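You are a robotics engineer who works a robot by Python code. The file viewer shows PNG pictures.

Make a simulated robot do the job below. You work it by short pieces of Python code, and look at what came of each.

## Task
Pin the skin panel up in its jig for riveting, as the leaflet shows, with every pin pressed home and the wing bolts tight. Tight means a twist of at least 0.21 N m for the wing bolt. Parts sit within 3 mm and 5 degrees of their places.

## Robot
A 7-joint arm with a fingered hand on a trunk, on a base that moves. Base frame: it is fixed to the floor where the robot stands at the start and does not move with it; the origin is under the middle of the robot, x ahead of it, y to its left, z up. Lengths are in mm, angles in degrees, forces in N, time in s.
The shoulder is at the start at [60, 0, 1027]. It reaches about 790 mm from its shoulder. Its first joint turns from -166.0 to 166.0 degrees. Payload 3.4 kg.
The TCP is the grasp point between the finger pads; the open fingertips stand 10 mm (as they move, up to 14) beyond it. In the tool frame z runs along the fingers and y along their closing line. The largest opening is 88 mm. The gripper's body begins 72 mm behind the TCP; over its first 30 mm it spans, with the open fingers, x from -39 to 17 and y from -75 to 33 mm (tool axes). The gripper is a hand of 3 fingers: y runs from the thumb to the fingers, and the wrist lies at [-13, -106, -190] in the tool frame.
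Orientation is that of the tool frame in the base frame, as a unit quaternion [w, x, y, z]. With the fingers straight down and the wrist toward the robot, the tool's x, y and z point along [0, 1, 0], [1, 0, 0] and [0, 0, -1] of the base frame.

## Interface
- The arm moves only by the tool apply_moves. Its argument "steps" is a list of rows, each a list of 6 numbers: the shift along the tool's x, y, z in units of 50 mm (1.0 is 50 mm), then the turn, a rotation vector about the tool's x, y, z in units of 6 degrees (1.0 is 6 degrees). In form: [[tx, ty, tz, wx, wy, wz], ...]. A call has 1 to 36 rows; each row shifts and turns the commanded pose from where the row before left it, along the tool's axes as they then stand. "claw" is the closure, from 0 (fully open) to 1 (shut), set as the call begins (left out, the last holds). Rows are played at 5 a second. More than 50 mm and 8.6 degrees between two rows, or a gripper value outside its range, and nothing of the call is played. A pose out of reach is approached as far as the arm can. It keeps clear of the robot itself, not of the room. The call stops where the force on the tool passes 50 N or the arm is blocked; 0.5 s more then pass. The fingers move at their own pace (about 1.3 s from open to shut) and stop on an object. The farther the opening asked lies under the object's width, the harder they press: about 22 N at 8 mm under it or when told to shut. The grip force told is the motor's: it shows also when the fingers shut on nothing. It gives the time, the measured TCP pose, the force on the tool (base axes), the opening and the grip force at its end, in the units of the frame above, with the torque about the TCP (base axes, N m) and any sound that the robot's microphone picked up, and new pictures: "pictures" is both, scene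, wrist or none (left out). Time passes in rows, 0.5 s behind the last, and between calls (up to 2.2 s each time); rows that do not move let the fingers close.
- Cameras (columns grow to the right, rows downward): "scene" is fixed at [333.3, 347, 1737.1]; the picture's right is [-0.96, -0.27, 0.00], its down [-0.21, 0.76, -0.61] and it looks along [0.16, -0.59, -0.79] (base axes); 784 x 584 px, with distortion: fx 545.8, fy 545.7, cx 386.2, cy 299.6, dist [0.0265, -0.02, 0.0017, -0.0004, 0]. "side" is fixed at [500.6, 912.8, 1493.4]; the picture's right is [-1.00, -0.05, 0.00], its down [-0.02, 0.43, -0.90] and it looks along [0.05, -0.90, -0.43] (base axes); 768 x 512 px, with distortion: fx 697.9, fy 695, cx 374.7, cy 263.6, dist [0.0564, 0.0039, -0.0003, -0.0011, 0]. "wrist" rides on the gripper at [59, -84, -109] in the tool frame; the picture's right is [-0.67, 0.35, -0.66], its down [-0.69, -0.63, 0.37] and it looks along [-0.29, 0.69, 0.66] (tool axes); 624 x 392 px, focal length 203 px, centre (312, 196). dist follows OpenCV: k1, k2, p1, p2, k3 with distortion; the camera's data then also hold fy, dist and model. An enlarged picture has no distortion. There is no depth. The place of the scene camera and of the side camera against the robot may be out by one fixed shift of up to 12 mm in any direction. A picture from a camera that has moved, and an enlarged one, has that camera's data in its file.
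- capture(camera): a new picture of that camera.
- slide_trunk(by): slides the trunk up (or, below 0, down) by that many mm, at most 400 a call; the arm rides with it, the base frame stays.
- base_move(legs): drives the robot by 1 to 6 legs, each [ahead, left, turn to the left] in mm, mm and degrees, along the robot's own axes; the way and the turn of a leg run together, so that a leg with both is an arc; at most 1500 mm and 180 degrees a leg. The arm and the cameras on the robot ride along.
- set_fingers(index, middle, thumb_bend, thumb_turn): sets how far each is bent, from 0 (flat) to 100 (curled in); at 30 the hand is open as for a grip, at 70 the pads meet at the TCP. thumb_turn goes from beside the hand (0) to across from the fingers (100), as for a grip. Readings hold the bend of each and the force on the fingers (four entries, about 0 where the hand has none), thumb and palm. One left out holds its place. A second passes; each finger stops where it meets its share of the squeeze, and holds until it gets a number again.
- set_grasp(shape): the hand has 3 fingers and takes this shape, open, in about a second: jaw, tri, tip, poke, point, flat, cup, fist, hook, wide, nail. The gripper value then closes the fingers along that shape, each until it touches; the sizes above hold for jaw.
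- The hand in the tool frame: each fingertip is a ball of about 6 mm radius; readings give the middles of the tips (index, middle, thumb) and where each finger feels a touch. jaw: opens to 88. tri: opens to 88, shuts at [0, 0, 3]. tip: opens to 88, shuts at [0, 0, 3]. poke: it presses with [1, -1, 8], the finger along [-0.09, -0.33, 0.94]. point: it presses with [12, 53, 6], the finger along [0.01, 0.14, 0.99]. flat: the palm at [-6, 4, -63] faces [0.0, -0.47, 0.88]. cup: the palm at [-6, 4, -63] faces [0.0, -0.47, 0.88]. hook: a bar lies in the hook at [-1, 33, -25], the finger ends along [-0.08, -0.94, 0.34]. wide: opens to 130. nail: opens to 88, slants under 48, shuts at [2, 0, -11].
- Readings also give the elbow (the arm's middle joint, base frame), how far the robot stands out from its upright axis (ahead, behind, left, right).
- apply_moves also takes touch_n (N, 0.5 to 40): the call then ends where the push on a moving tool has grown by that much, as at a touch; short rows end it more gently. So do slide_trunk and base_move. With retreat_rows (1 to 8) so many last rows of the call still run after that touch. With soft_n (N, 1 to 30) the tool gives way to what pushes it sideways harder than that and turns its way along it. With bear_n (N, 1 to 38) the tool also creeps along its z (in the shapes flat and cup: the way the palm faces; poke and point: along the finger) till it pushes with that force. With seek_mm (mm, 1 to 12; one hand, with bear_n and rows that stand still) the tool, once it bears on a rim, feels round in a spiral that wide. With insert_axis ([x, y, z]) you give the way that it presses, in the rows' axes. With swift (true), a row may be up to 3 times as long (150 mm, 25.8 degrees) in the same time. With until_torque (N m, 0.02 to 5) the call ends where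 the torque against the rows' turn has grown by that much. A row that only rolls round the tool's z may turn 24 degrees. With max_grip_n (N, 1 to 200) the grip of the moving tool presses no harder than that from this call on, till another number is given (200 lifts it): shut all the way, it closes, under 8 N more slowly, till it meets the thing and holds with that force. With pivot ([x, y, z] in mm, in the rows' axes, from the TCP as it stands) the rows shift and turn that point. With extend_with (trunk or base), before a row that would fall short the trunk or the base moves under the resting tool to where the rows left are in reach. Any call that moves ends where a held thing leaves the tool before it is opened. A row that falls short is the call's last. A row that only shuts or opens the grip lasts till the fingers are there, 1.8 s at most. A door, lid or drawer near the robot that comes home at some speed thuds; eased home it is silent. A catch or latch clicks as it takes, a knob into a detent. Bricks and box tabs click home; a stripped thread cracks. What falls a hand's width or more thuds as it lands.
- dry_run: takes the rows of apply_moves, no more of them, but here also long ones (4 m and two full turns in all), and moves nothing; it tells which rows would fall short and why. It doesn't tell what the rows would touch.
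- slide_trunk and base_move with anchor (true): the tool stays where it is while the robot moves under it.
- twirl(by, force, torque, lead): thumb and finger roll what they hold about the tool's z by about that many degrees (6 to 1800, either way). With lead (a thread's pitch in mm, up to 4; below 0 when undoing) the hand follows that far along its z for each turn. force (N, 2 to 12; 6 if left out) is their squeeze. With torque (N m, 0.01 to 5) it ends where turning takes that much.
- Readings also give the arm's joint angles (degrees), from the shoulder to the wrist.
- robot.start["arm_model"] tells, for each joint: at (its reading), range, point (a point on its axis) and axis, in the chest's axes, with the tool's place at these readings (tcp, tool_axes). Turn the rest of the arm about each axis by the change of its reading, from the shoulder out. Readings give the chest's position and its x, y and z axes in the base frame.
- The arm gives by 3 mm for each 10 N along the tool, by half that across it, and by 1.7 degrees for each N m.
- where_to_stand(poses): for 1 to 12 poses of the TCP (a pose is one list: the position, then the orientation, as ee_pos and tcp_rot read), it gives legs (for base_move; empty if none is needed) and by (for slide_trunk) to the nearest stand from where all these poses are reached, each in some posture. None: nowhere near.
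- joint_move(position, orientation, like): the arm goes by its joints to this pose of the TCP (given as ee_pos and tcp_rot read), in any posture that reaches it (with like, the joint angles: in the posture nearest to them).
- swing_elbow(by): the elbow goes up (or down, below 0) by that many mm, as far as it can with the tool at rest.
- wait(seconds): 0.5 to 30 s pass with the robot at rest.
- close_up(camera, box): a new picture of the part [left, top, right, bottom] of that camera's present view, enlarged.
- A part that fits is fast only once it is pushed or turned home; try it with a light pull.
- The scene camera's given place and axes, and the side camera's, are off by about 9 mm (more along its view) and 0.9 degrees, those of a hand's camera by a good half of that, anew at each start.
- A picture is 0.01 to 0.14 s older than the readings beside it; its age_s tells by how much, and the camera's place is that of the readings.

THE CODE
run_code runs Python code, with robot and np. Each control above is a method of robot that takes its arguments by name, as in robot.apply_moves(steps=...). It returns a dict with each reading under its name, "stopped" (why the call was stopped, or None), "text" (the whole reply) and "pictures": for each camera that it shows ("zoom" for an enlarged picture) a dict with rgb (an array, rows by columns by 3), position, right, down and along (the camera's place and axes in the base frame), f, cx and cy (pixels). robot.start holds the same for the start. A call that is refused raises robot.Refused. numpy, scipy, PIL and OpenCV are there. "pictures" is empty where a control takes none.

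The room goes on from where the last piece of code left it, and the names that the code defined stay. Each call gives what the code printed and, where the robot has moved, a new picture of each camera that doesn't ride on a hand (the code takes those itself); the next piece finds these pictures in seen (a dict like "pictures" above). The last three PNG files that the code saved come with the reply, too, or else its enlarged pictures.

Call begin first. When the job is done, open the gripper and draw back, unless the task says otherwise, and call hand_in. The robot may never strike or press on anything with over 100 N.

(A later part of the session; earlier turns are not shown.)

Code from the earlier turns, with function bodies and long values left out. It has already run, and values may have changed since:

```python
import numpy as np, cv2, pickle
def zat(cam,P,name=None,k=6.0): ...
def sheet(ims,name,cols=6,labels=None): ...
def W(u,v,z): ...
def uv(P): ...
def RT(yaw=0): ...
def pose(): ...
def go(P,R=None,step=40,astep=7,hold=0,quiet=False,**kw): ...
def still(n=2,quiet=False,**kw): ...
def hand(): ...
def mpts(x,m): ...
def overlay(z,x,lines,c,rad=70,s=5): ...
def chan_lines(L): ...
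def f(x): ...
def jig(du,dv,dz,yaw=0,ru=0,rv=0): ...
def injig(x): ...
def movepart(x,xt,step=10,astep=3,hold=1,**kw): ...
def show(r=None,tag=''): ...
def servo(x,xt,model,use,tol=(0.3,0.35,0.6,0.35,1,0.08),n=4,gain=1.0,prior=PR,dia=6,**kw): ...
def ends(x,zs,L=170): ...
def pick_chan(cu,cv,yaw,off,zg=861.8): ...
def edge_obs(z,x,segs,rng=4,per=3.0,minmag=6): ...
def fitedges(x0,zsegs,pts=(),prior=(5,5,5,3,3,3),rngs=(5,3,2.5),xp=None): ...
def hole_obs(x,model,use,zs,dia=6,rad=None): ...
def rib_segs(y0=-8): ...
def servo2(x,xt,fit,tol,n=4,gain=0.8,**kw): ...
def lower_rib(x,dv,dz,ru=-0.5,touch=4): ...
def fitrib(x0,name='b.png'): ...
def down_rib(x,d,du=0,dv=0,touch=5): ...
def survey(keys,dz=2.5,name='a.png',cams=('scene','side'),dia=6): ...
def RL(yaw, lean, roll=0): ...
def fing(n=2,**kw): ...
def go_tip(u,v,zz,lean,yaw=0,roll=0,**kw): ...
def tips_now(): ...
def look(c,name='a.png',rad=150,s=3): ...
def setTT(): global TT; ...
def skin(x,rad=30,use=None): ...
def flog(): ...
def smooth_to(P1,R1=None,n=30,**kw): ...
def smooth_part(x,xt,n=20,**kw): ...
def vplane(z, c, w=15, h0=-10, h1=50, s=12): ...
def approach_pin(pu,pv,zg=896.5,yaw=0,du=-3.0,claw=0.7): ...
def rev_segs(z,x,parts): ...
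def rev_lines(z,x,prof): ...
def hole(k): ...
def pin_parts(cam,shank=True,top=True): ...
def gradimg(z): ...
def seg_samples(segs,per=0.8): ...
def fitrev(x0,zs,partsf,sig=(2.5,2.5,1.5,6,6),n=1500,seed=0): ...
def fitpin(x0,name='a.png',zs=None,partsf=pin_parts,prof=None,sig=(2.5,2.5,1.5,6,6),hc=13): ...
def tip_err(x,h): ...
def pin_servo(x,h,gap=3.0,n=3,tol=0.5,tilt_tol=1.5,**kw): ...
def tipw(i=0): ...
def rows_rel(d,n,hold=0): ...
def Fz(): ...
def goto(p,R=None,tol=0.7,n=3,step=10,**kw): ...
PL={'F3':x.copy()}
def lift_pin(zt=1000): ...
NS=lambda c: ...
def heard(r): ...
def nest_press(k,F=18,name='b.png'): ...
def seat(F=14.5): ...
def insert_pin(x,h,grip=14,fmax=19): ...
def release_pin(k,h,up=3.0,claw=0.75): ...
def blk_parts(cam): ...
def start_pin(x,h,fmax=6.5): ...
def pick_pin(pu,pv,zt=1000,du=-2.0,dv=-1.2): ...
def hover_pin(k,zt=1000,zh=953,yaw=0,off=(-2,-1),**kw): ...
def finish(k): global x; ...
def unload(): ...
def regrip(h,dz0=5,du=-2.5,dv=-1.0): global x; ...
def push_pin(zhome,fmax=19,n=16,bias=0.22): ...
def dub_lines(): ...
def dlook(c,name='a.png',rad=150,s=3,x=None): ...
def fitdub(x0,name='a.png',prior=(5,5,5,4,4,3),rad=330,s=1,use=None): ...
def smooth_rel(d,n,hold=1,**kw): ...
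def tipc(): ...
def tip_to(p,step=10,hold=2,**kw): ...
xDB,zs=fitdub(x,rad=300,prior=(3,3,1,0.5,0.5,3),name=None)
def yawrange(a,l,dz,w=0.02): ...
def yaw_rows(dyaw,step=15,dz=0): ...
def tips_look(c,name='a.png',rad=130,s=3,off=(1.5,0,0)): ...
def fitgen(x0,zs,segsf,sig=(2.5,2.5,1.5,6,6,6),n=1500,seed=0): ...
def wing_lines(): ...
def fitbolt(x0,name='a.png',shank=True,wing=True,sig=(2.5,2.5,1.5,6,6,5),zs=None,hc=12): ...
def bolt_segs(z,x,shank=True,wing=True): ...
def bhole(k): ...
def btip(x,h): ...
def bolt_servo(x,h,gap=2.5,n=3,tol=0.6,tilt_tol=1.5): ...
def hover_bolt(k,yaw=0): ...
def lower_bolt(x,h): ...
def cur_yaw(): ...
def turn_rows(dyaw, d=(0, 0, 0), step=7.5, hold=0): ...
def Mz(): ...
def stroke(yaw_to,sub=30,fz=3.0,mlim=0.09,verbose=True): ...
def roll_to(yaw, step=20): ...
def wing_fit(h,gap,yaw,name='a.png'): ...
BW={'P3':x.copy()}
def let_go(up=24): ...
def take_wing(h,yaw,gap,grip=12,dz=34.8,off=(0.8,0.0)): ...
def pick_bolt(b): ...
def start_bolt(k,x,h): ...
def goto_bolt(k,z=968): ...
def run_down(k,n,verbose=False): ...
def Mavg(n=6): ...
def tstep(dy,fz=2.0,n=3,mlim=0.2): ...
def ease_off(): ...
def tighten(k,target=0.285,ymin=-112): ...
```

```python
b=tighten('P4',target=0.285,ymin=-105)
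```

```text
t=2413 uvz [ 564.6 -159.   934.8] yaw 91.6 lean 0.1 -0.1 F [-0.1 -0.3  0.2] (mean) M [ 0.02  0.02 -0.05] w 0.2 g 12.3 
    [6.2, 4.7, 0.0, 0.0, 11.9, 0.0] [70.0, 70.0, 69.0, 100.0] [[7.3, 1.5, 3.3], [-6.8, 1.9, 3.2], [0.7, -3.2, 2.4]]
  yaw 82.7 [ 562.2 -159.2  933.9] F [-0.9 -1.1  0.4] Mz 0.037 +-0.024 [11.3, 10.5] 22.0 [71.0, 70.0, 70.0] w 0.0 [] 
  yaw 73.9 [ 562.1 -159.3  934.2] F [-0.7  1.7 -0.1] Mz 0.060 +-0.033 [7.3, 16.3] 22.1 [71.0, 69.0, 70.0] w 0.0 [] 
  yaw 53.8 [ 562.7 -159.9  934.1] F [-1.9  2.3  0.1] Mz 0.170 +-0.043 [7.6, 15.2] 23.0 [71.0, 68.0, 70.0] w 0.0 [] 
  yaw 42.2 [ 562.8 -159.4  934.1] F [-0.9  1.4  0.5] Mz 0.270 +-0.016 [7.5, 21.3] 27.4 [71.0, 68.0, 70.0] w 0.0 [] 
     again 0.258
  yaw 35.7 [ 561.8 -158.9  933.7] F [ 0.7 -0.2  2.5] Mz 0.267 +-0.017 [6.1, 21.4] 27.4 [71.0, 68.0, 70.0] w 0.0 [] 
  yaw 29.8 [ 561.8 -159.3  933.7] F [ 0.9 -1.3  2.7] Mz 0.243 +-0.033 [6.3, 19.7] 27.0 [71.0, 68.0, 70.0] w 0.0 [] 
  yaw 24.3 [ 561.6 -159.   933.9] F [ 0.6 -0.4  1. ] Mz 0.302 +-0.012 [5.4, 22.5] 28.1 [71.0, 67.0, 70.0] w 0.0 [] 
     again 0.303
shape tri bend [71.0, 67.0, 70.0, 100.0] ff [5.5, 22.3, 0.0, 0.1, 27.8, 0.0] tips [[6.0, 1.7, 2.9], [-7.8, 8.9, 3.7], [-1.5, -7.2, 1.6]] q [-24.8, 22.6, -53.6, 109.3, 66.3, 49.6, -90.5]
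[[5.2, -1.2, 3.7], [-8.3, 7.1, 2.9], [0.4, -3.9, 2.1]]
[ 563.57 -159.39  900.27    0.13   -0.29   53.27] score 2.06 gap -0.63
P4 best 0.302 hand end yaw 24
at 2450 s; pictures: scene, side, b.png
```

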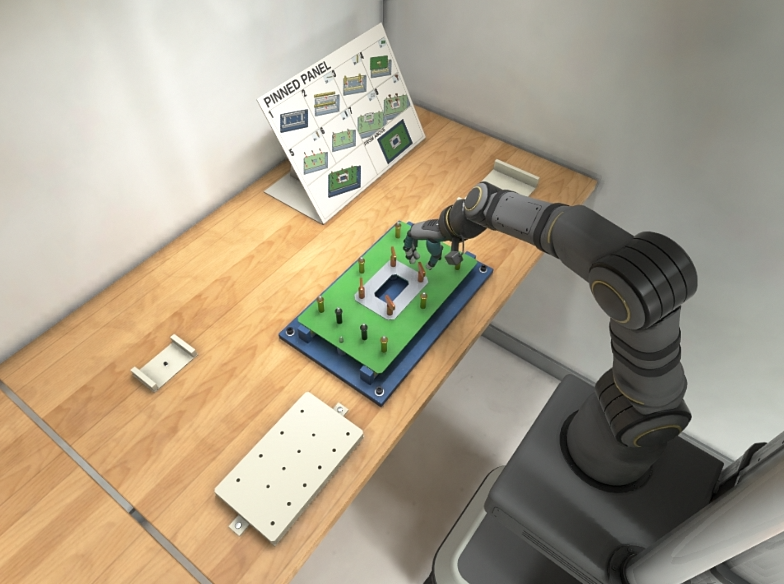

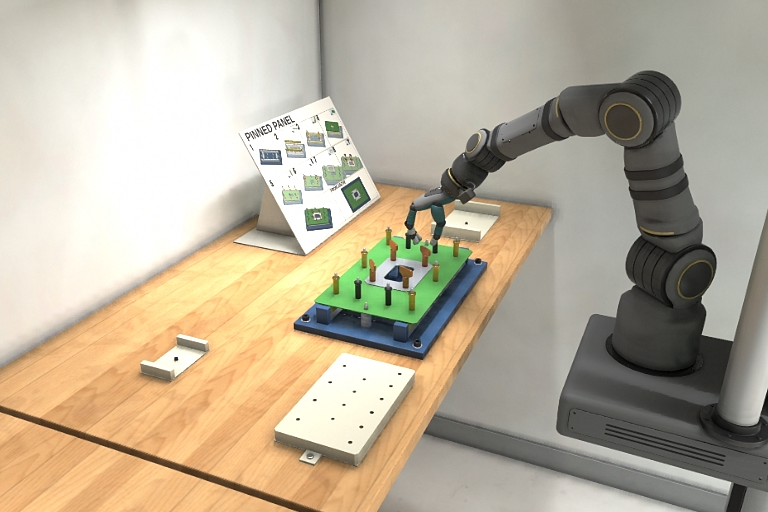

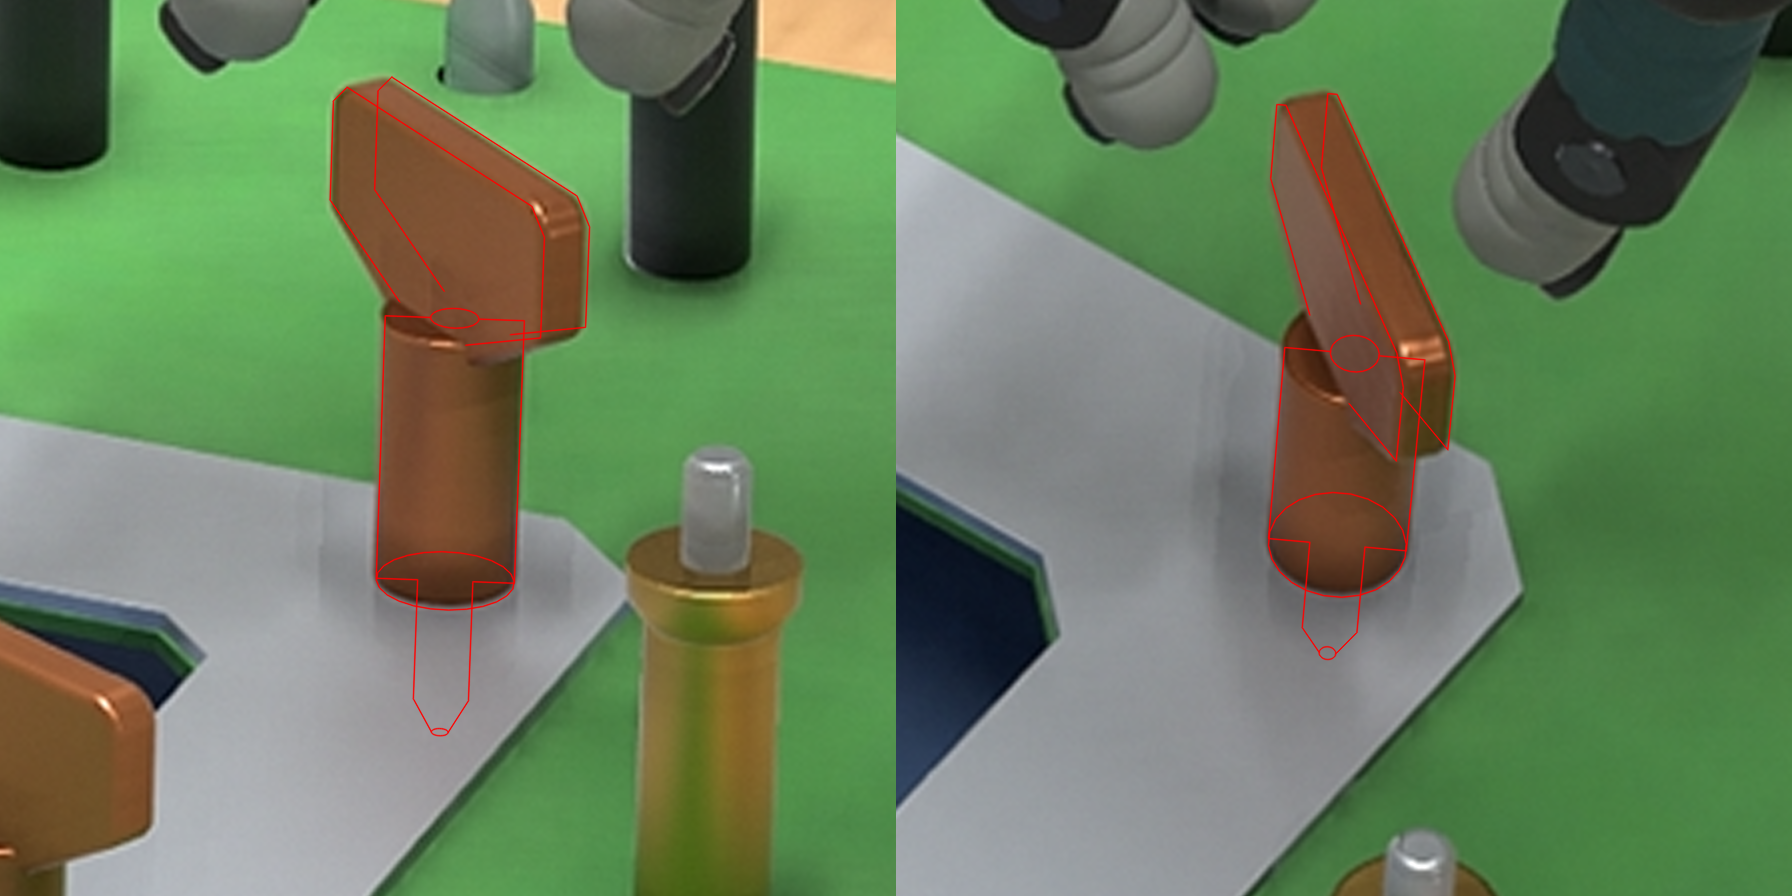

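```python
def recheck(k,target=0.25):
    h=goto_bolt(k); x0=wing_fit(h,-0.4,BW[k][5]); y0=x0[5]
    if not take_wing(h,y0,0,grip=12,dz=34.8): print('no grip'); return
    still(4,claw=1.0,max_grip_n=22,quiet=True); Mavg(1); m=0
    for i in range(9):
        m,F,st=tstep(-9 if m<0.12 else -5,n=3 if m<0.12 else 6)
        if m>target or st or np.hypot(*F[:2])>9: break
    ease_off(); BW[k]=wing_fit(h,-0.4,y0,name='b.png')
    print('==',k,'load %.3f'%m,'wing %.1f -> %.1f'%(y0,BW[k][5]))
for k in ['P2','P3','P1']: recheck(k)
```

```text
[563.19 -55.16 900.58   0.09  -0.34  65.36] score 2.29 gap -0.43
 t=2459 uvz [562.  -55.6 934.9] yaw 65.4 lean 0.2 0.3 F [-0.   0.4  0.2] (mean) M [ 0.04  0.01 -0.03] w 0.0 g 11.6 
    [9.0, 3.7, 0.0, 0.0, 12.5, 0.0] [66.0, 71.0, 69.0, 100.0] [[8.0, 1.7, 4.6], [-6.9, 1.7, 2.0], [0.8, -4.2, 2.0]]
  yaw 56.3 [562.5 -55.3 935. ] F [0.3 3.  0.3] Mz 0.023 +-0.049 [13.0, 11.6] 21.7 [70.0, 70.0, 70.0] w 0.0 [] 
  yaw 47.3 [562.9 -55.2 935. ] F [-1.8  2.6  0.9] Mz 0.087 +-0.017 [10.8, 14.4] 23.8 [71.0, 70.0, 70.0] w 0.0 [] 
  yaw 38.4 [561.9 -54.5 935.4] F [2.  2.1 0.2] Mz 0.130 +-0.045 [11.2, 16.1] 24.6 [71.0, 69.0, 69.0] w 0.0 [] 
  yaw 33.7 [561.8 -53.9 934.9] F [ 1.9 -0.8  0.6] Mz 0.260 +-0.024 [7.5, 21.1] 28.5 [71.0, 69.0, 69.0] w 0.0 [] 
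[563.18 -55.16 900.61   0.13  -0.35  64.87] score 2.29 gap -0.41
== P2 load 0.260 wing 65.4 -> 64.9
[ 631.79 -159.32  900.23    0.03   -0.37   47.71] score 2.01 gap -0.81
 t=2488 uvz [ 631.5 -160.4  936.1] yaw 47.7 lean 0.3 0.3 F [-0.2 -0.2  0.2] (mean) M [0.01 0.   0.  ] w 0.0 g 11.9 
    [6.7, 5.0, 0.0, 0.0, 12.8, 0.0] [68.0, 70.0, 70.0, 100.0] [[7.3, 1.1, 4.5], [-7.1, 2.5, 2.5], [-0.2, -2.9, 3.7]]
  yaw 38.6 [ 629.7 -158.6  936.6] F [-4.   3.4  0. ] Mz 0.090 +-0.008 [10.0, 12.3] 22.6 [70.0, 70.0, 70.0] w 0.0 [] 
  yaw 29.7 [ 629.8 -157.3  936. ] F [-1.9  1.8  0.5] Mz 0.100 +-0.054 [11.9, 13.7] 24.7 [70.0, 69.0, 70.0] w 0.0 [] 
  yaw 21.0 [ 630.  -155.8  937.2] F [1.4 3.6 2.5] Mz 0.183 +-0.059 [4.9, 19.6] 22.6 [71.0, 68.0, 70.0] w 0.0 [] 
  yaw 16.3 [ 630.1 -157.4  937.1] F [-2.6  2.   3.3] Mz 0.262 +-0.016 [5.8, 20.8] 27.5 [71.0, 67.0, 70.0] w 0.0 [] 
[ 631.79 -159.32  900.23   -0.14   -0.33   42.92] score 1.92 gap -0.81
== P3 load 0.262 wing 47.7 -> 42.9
[631.35 -55.12 900.59  -0.27  -0.19  40.93] score 1.94 gap -0.57
 t=2516 uvz [632.  -55.3 936.5] yaw 40.6 lean 0.4 0.0 F [-0.3  0.3  0. ] (mean) M [ 0.03 -0.04 -0.02] w 0.1 g 11.4 
    [7.2, 3.5, 0.0, 0.1, 11.0, 0.0] [68.0, 71.0, 68.0, 100.0] [[5.7, 0.9, 4.0], [-7.8, 1.2, 2.9], [-0.5, -4.2, 1.9]]
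  yaw 32.1 [631.5 -54.3 935.9] F [-0.5  3.1  0.9] Mz 0.027 +-0.005 [11.6, 11.1] 21.4 [70.0, 70.0, 68.0] w 0.0 [] 
  yaw 23.1 [632.2 -55.  935.3] F [-1.9  0.6  0.5] Mz 0.030 +-0.016 [8.9, 12.2] 22.5 [70.0, 70.0, 68.0] w 0.0 [] 
  yaw 14.2 [631.1 -53.6 936.9] F [0.9 0.2 1.1] Mz 0.170 +-0.014 [5.9, 18.5] 24.2 [71.0, 69.0, 68.0] w 0.0 [] 
  yaw 9.8 [630.5 -54.2 936.5] F [ 0.4 -0.2  2.9] Mz 0.287 +-0.030 [4.7, 22.1] 26.7 [71.0, 68.0, 69.0] w 0.0 [] 
[631.35 -55.09 900.61  -0.22  -0.2   40.04] score 1.98 gap -0.55
== P1 load 0.287 wing 40.9 -> 40.0
at 2535 s; pictures: scene, side, a.png, b.png
```

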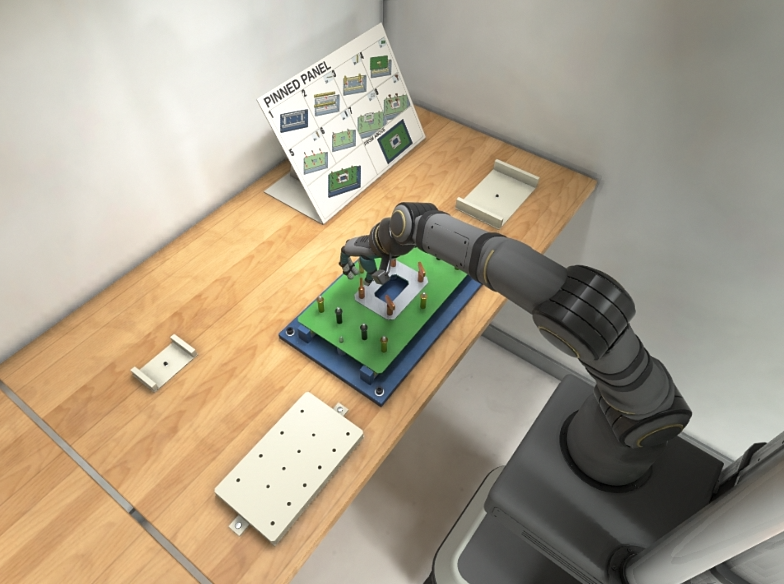

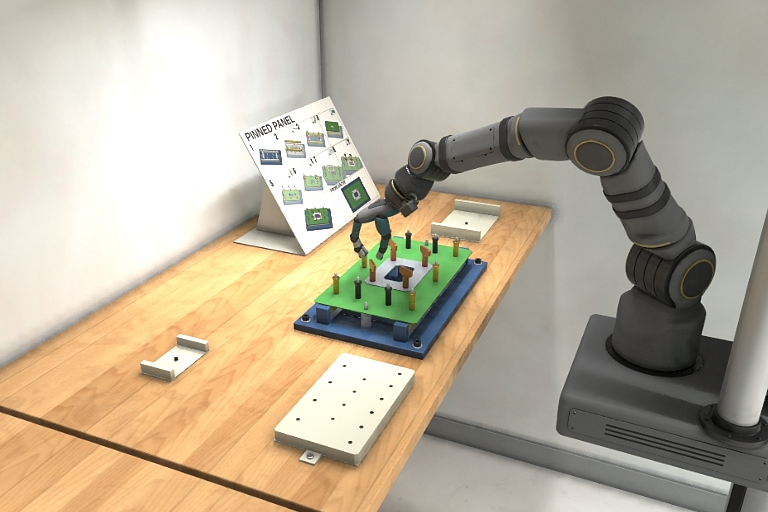

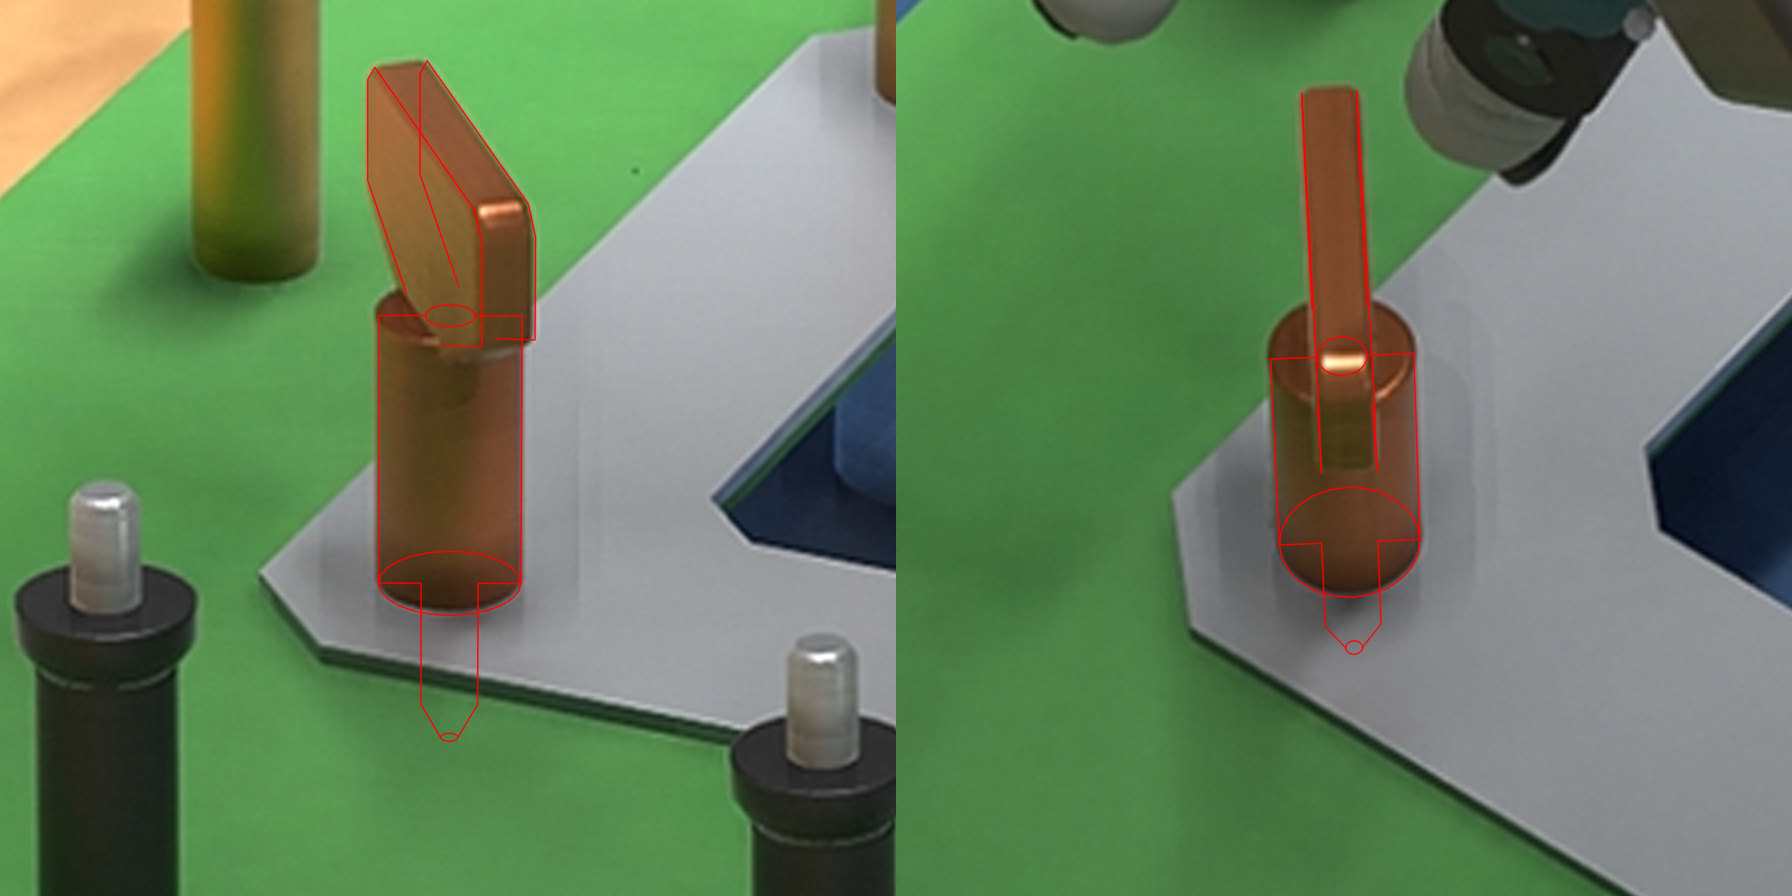

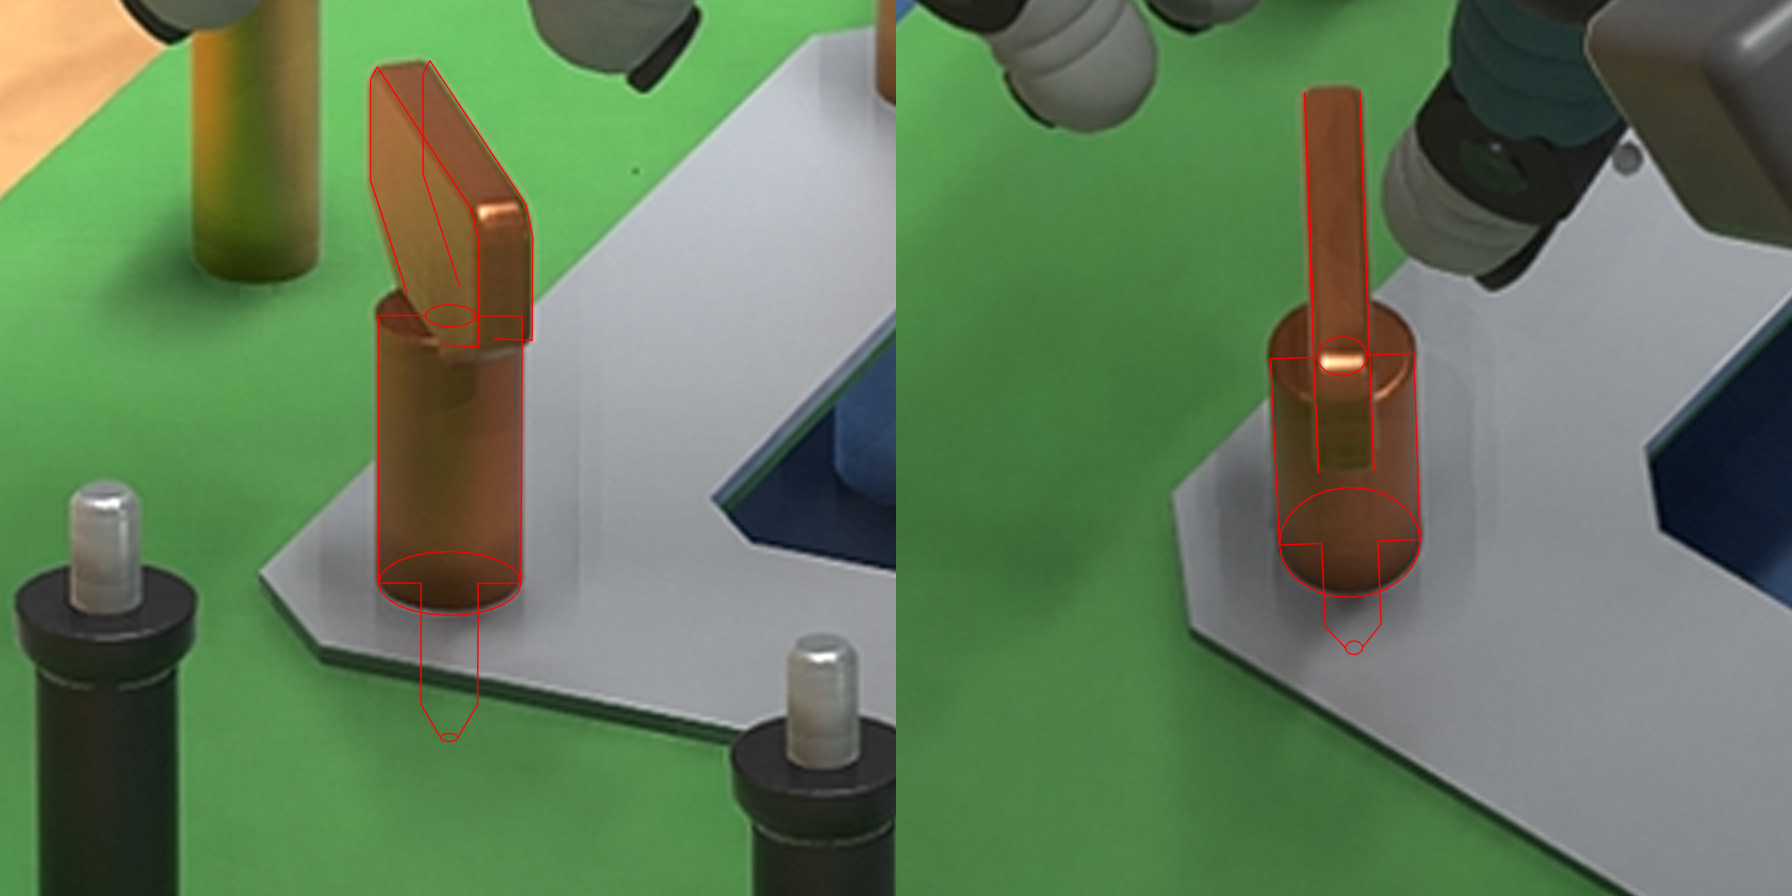

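```python
recheck('P4')
P=uv(pose()[0]); go(W(P[0],P[1],1060),quiet=True)
r=go(W(470,-300,1120),RT(0),step=25,hold=2,claw=0.0); hand()
for k in PL:
    out=fitpin(np.r_[hole(k),0,0,0],partsf=NS,sig=(1.5,1.5,2.5,4,4))
    xx=out[0]; print(k,np.round(xx[:5],2),'gap %.2f'%(xx[2]-hole(k)[2]),'score %.2f'%out[1],'before %.2f'%(PL[k][2]-hole(k)[2]))
print(xDB); print(fitdub(xDB)[:2])
```

```text
[ 563.58 -159.36  900.28    0.11   -0.33   53.41] score 2.06 gap -0.62
 t=2543 uvz [ 562.  -158.3  935.9] yaw 53.7 lean 0.2 0.1 F [-0.2 -0.1  0.1] (mean) M [0.01 0.   0.01] w 0.7 g 11.6 
    [4.3, 6.8, 0.1, 0.0, 11.3, 0.1] [71.0, 70.0, 68.0, 100.0] [[7.3, 0.6, 2.5], [-8.0, 0.8, 3.5], [-0.3, -4.7, 2.3]]
  yaw 44.5 [ 561.8 -158.6  935.9] F [-1.5  1.1  0.3] Mz 0.093 +-0.012 [6.4, 15.1] 20.9 [71.0, 70.0, 69.0] w 0.0 [] 
  yaw 35.7 [ 561.9 -158.2  936. ] F [-0.9  0.8  0.6] Mz 0.150 +-0.008 [4.7, 18.0] 22.6 [71.0, 69.0, 69.0] w 0.0 [] 
  yaw 30.8 [ 561.7 -158.5  936. ] F [1.  2.5 0.1] Mz 0.227 +-0.019 [5.0, 21.5] 24.1 [71.0, 68.0, 69.0] w 0.0 [] 
  yaw 26.0 [ 561.6 -158.2  935.9] F [ 1.2 -1.7  1. ] Mz 0.292 +-0.007 [2.2, 22.4] 25.3 [71.0, 68.0, 68.0] w 0.0 [] 
[ 563.57 -159.35  900.29    0.1    -0.33   52.56] score 2.08 gap -0.61
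== P4 load 0.292 wing 53.4 -> 52.6
 t=2567 uvz [ 471.3 -299.4 1119.8] yaw 0.3 lean -0.0 0.2 F [-0.  -0.1  0. ] (mean) M [-0.01  0.02 -0.04] w 87.5 g 0.2 
shape tri bend [30.0, 30.0, 30.0, 97.0] ff [0.1, 0.0, 0.1, 0.0, 0.0, 0.1] tips [[6.9, 49.0, 2.2], [-7.8, 50.1, 3.7], [0.0, -50.2, 0.8]] q [-71.6, 1.4, -117.0, 92.4, 30.1, 64.1, -53.4]
F3 [ 672.93 -231.88  899.34    1.42    1.54] gap 0.39 score 1.68 before 0.16
N3 [ 522.69 -232.35  899.21    0.95   -0.05] gap 0.57 score 1.57 before 0.36
F2 [ 672.61 -106.97  899.26    1.05    0.34] gap 0.17 score 1.90 before 0.21
N2 [ 522.35 -107.24  899.36    0.77    0.5 ] gap 0.58 score 1.63 before 0.58
F1 [672.17  18.1  899.7    2.2    0.61] gap 0.48 score 1.82 before 0.53
N1 [522.03  17.66 899.23   1.73   1.36] gap 0.33 score 1.62 before 0.25
B1 [ 627.96 -232.17  898.92    0.95    0.7 ] gap 0.07 score 2.24 before 0.10
B2 [ 567.93 -232.43  899.23    1.24    1.45] gap 0.50 score 2.04 before 0.35
A1 [627.15  17.84 899.85   1.48   0.6 ] gap 0.73 score 2.02 before 0.73
A2 [567.15  17.89 899.44   0.8    1.42] gap 0.44 score 2.16 before 0.43
[ 597.32 -107.58  900.9     0.07   -0.16    0.17]
doubler [587.55 -83.42 913.3    0.83   1.31   0.61] holes 2 res 0.23 139
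(array([587.55, -83.42, 913.3 ,   0.83,   1.31,   0.61]), [{'position': array([ 500.6,  912.8, 1493.4]), 'right': array([-1.  , -0.05,  0.  ]), 'down': array([-0.02,  0.43, -0.9 ]), 'along': array([ 0.05, -0.9 , -0.43]), 'f': 4138.0, 'cx': 240.0, 'cy': 200.1, 'age_s': 0.076, 'rgb': array([[[250, 242, 229],
        [250, 242, 228],
        [250, 241, 227],
        ...,
        [147, 141, 118],
        [147, 142, 117],
        [149, 144, 119]],

       [[247, 239, 225],
        [248, 240, 225],
        [249, 241, 226],
        ...,
        [145, 139, 116],
        [149, 143, 120],
        [149, 144, 120]],

       [[242, 234, 219],
        [244, 236, 221],
        [245, 237, 222],
        ...,
        [146, 141, 117],
        [149, 144, 120],
        [149, 144, 120]],

       ...,

       [[ 58,  73,  93],
        [ 59,  73,  94],
        [ 57,  70,  90],
        ...,
        [233, 184, 129],
        [232, 184, 128],
        [232, 183, 128]],

       [[ 57,  72,  93],
        [ 56,  70,  91],
        [ 54,  68,  89],
        ...,
        [233, 185, 130],
        [232, 183, 128],
        [232, 183, 128]],

       [[ 57,  70,  92],
        [ 58,  71,  93],
        [ 55,  69,  89],
        ...,
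        [231, 181, 127],
        [233, 183, 128],
        [235, 186, 130]]], shape=(512, 768, 3), dtype=uint8), 'cam': 'side', 'ee': None, 'rot': None}, {'position': array([ 333.3,  347. , 1737.1]), 'right': array([-0.96, -0.27,  0.  ]), 'down': array([-0.21,  0.76, -0.61]), 'along': array([ 0.16, -0.59, -0.79]), 'f': 3255.0, 'cx': 360.1, 'cy': 361.5, 'age_s': 0.055, 'rgb': array([[[231, 182, 121],
        [229, 181, 120],
        [228, 180, 120],
        ...,
        [208, 161, 113],
        [208, 161, 113],
        [209, 162, 113]],

       [[231, 181, 120],
        [231, 181, 121],
        [229, 180, 120],
        ...,
        [209, 162, 114],
        [208, 161, 113],
        [207, 161, 112]],

       [[230, 180, 120],
        [229, 180, 120],
        [230, 180, 121],
        ...,
        [209, 162, 114],
        [208, 162, 113],
        [205, 160, 111]],

       ...,

       [[ 90, 156,  82],
        [ 91, 157,  83],
        [ 91, 157,  83],
        ...,
        [197, 155, 108],
        [196, 155, 107],
        [194, 153, 105]],

       [[ 91, 157,  82],
        [ 92, 158,  84],
        [ 90, 156,  83],
        ...,
        [195, 153, 106],
        [195, 153, 106],
        [194, 153, 106]],

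       [[ 91, 156,  83],
        [ 90, 155,  82],
        [ 90, 156,  82],
        ...,
        [197, 154, 107],
        [198, 155, 108],
        [195, 153, 106]]], shape=(585, 784, 3), dtype=uint8), 'cam': 'scene', 'ee': None, 'rot': None}])
at 2567 s; pictures: scene, side, b.png, a.png
```

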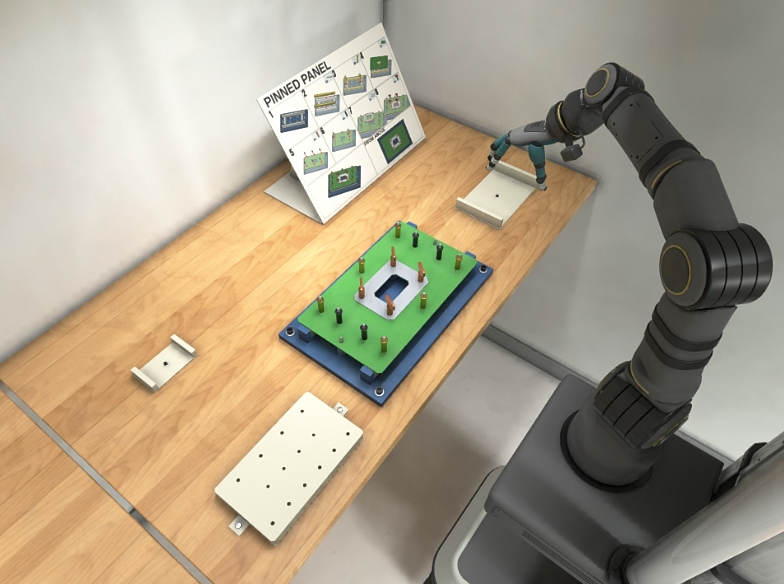

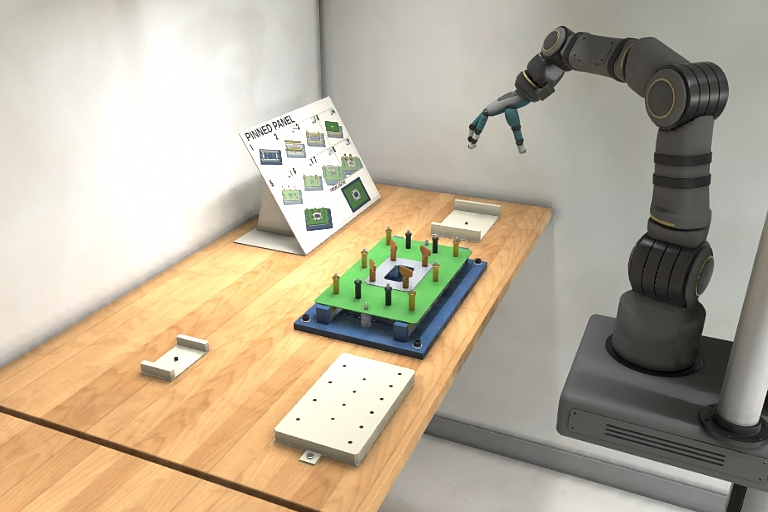

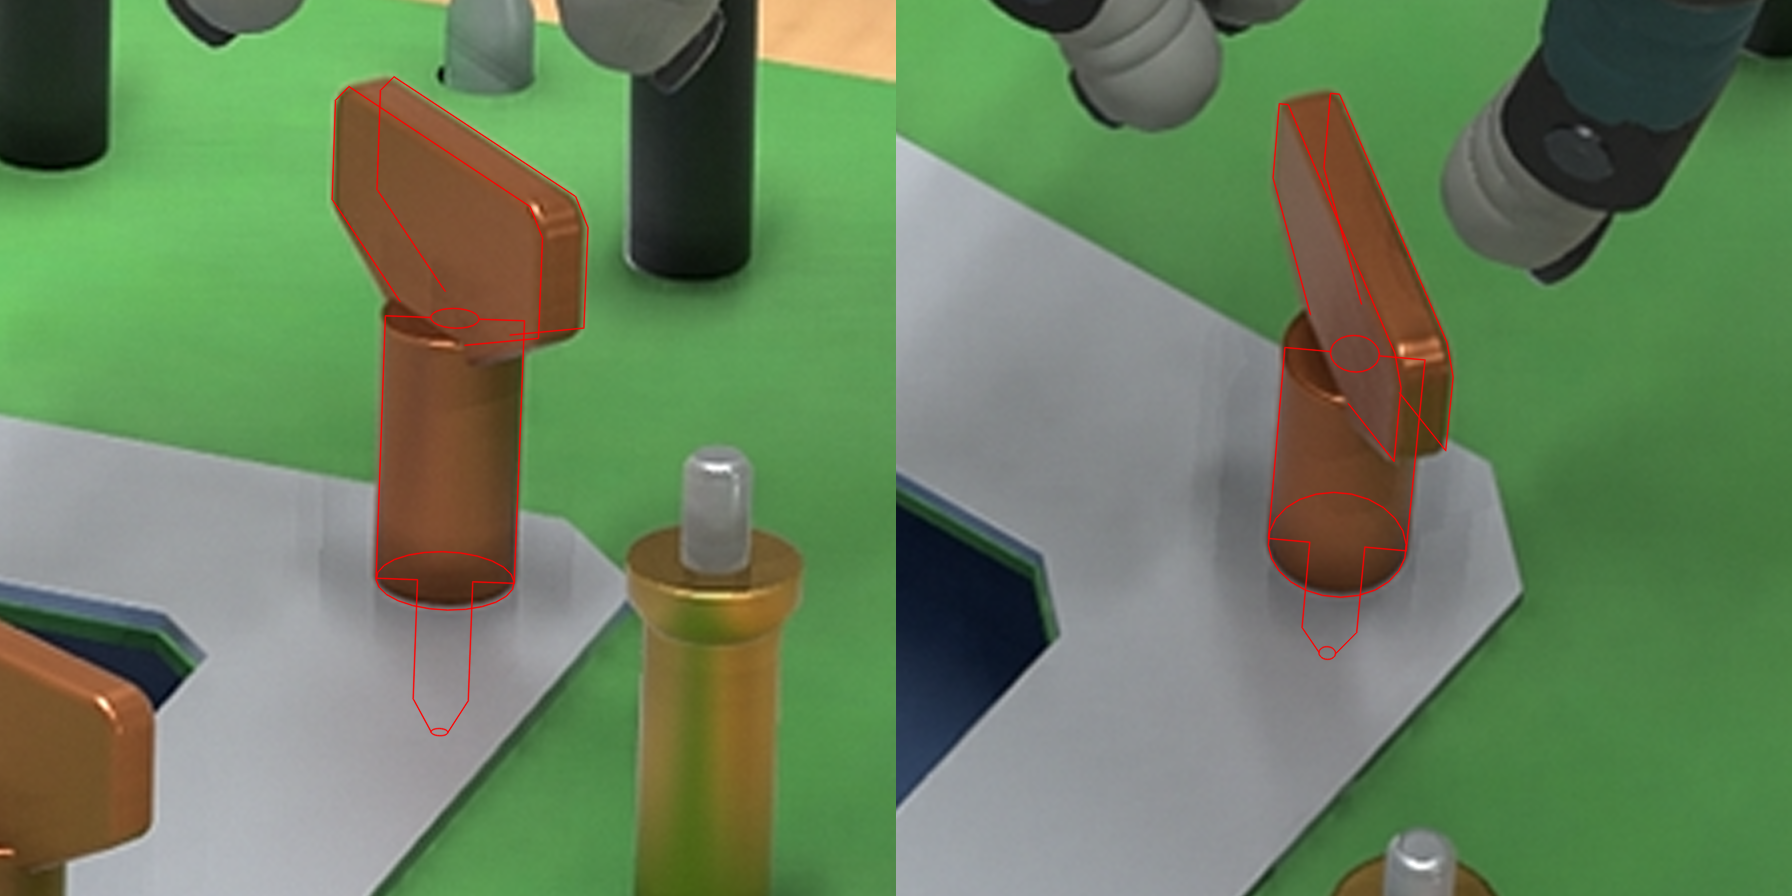

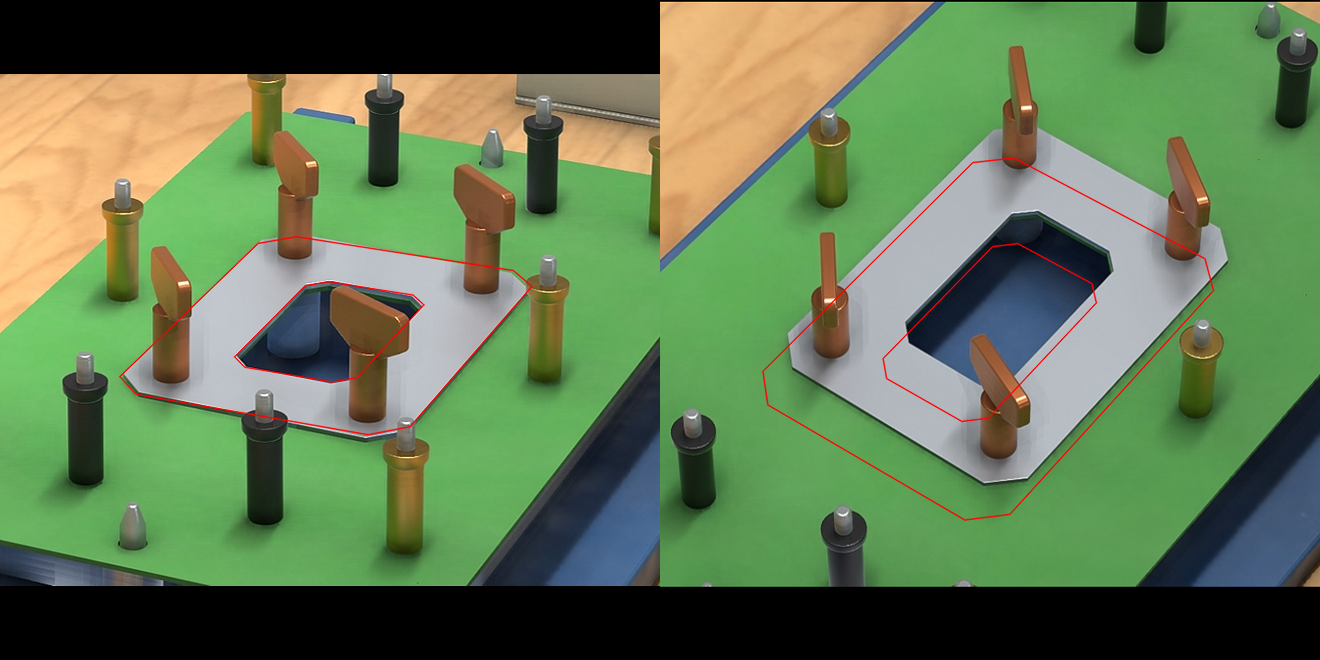

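```python
from PIL import Image
a=robot.close_up(camera='scene',box=[270,200,510,410])['pictures']['zoom']['rgb']; Image.fromarray(a).save('final_scene.png')
b=robot.close_up(camera='side',box=[285,215,500,365])['pictures']['zoom']['rgb']; Image.fromarray(b).save('final_side.png')
c=robot.close_up(camera='scene',box=[290,80,440,210])['pictures']['zoom']['rgb']; Image.fromarray(c).resize((c.shape[1]*3//2,c.shape[0]*3//2),Image.LANCZOS).save('leaf.png')
```

```text
at 2567 s; pictures: final_scene.png, final_side.png, leaf.png
```

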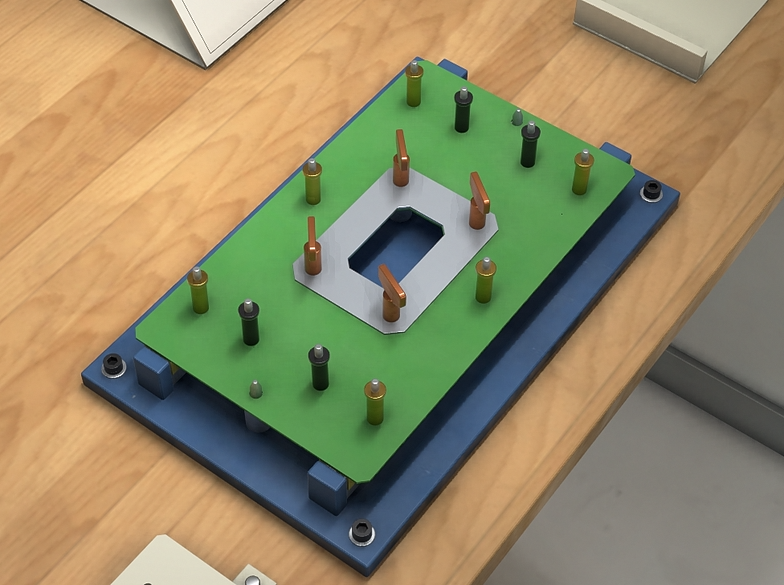

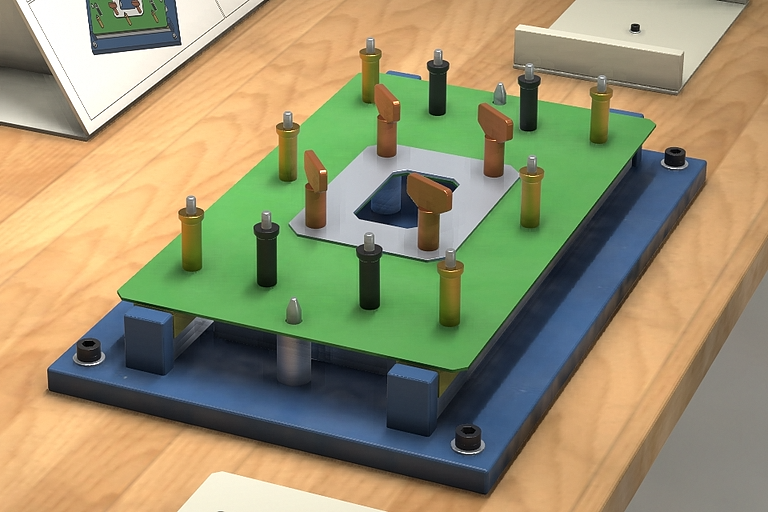

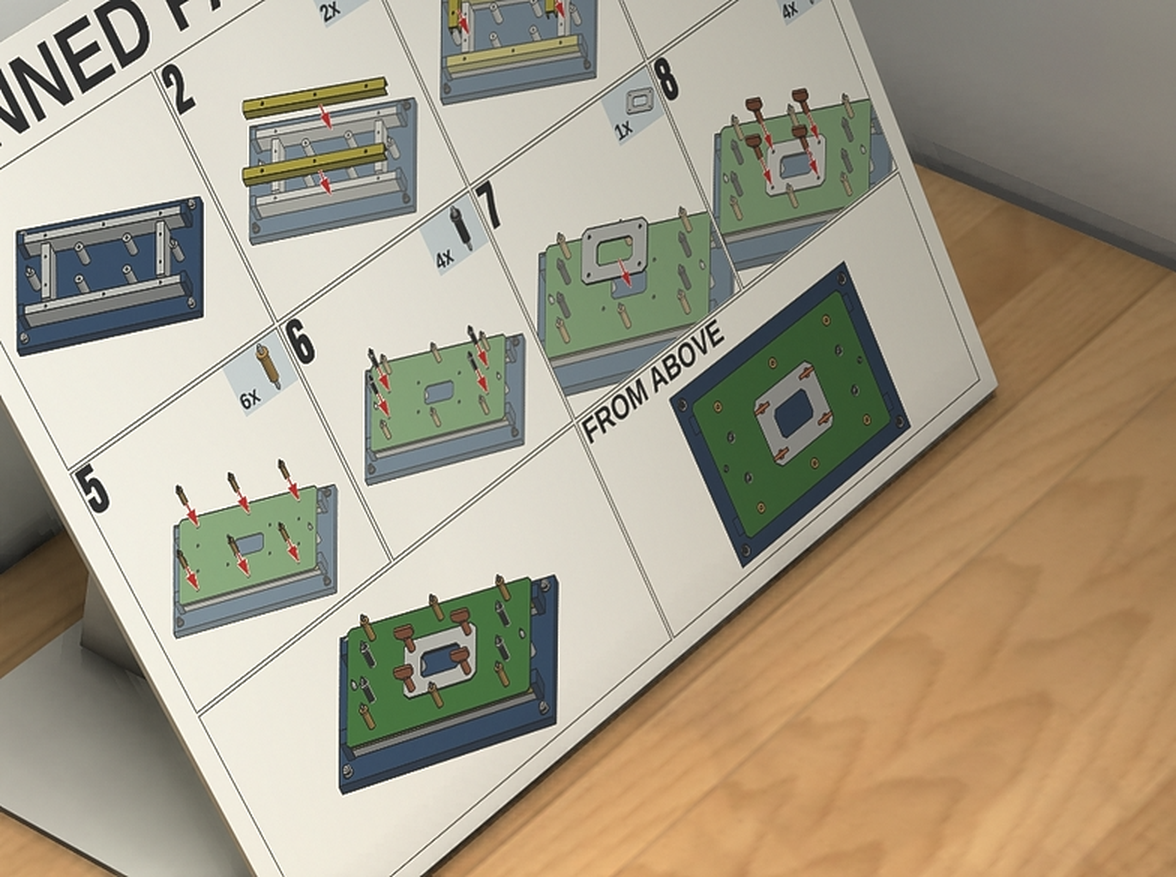

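```python
c=mpts(xDB,[0,0,0]); zs=[zat('side',c),zat('scene',c)]
sheet([overlay(z,xDB,dub_lines(),c,330,1) for z in zs],'a.png',2); show()
```

```text
t=2567 uvz [ 471.3 -299.4 1119.8] yaw 0.3 lean -0.0 0.2 F [-0.  -0.1  0. ] (mean) M [-0.01  0.02 -0.04] w 87.5 g 0.2
at 2567 s; pictures: a.png
```

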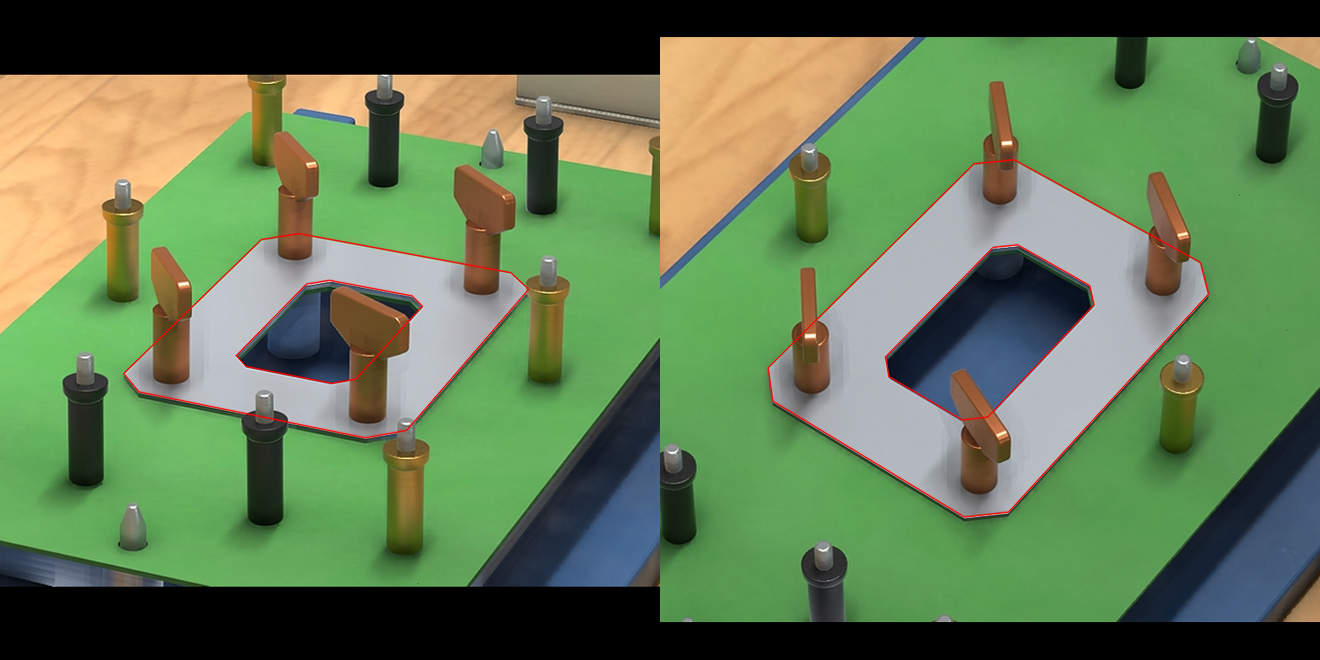

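Request:
hand_in()

```text
Handed in.
```

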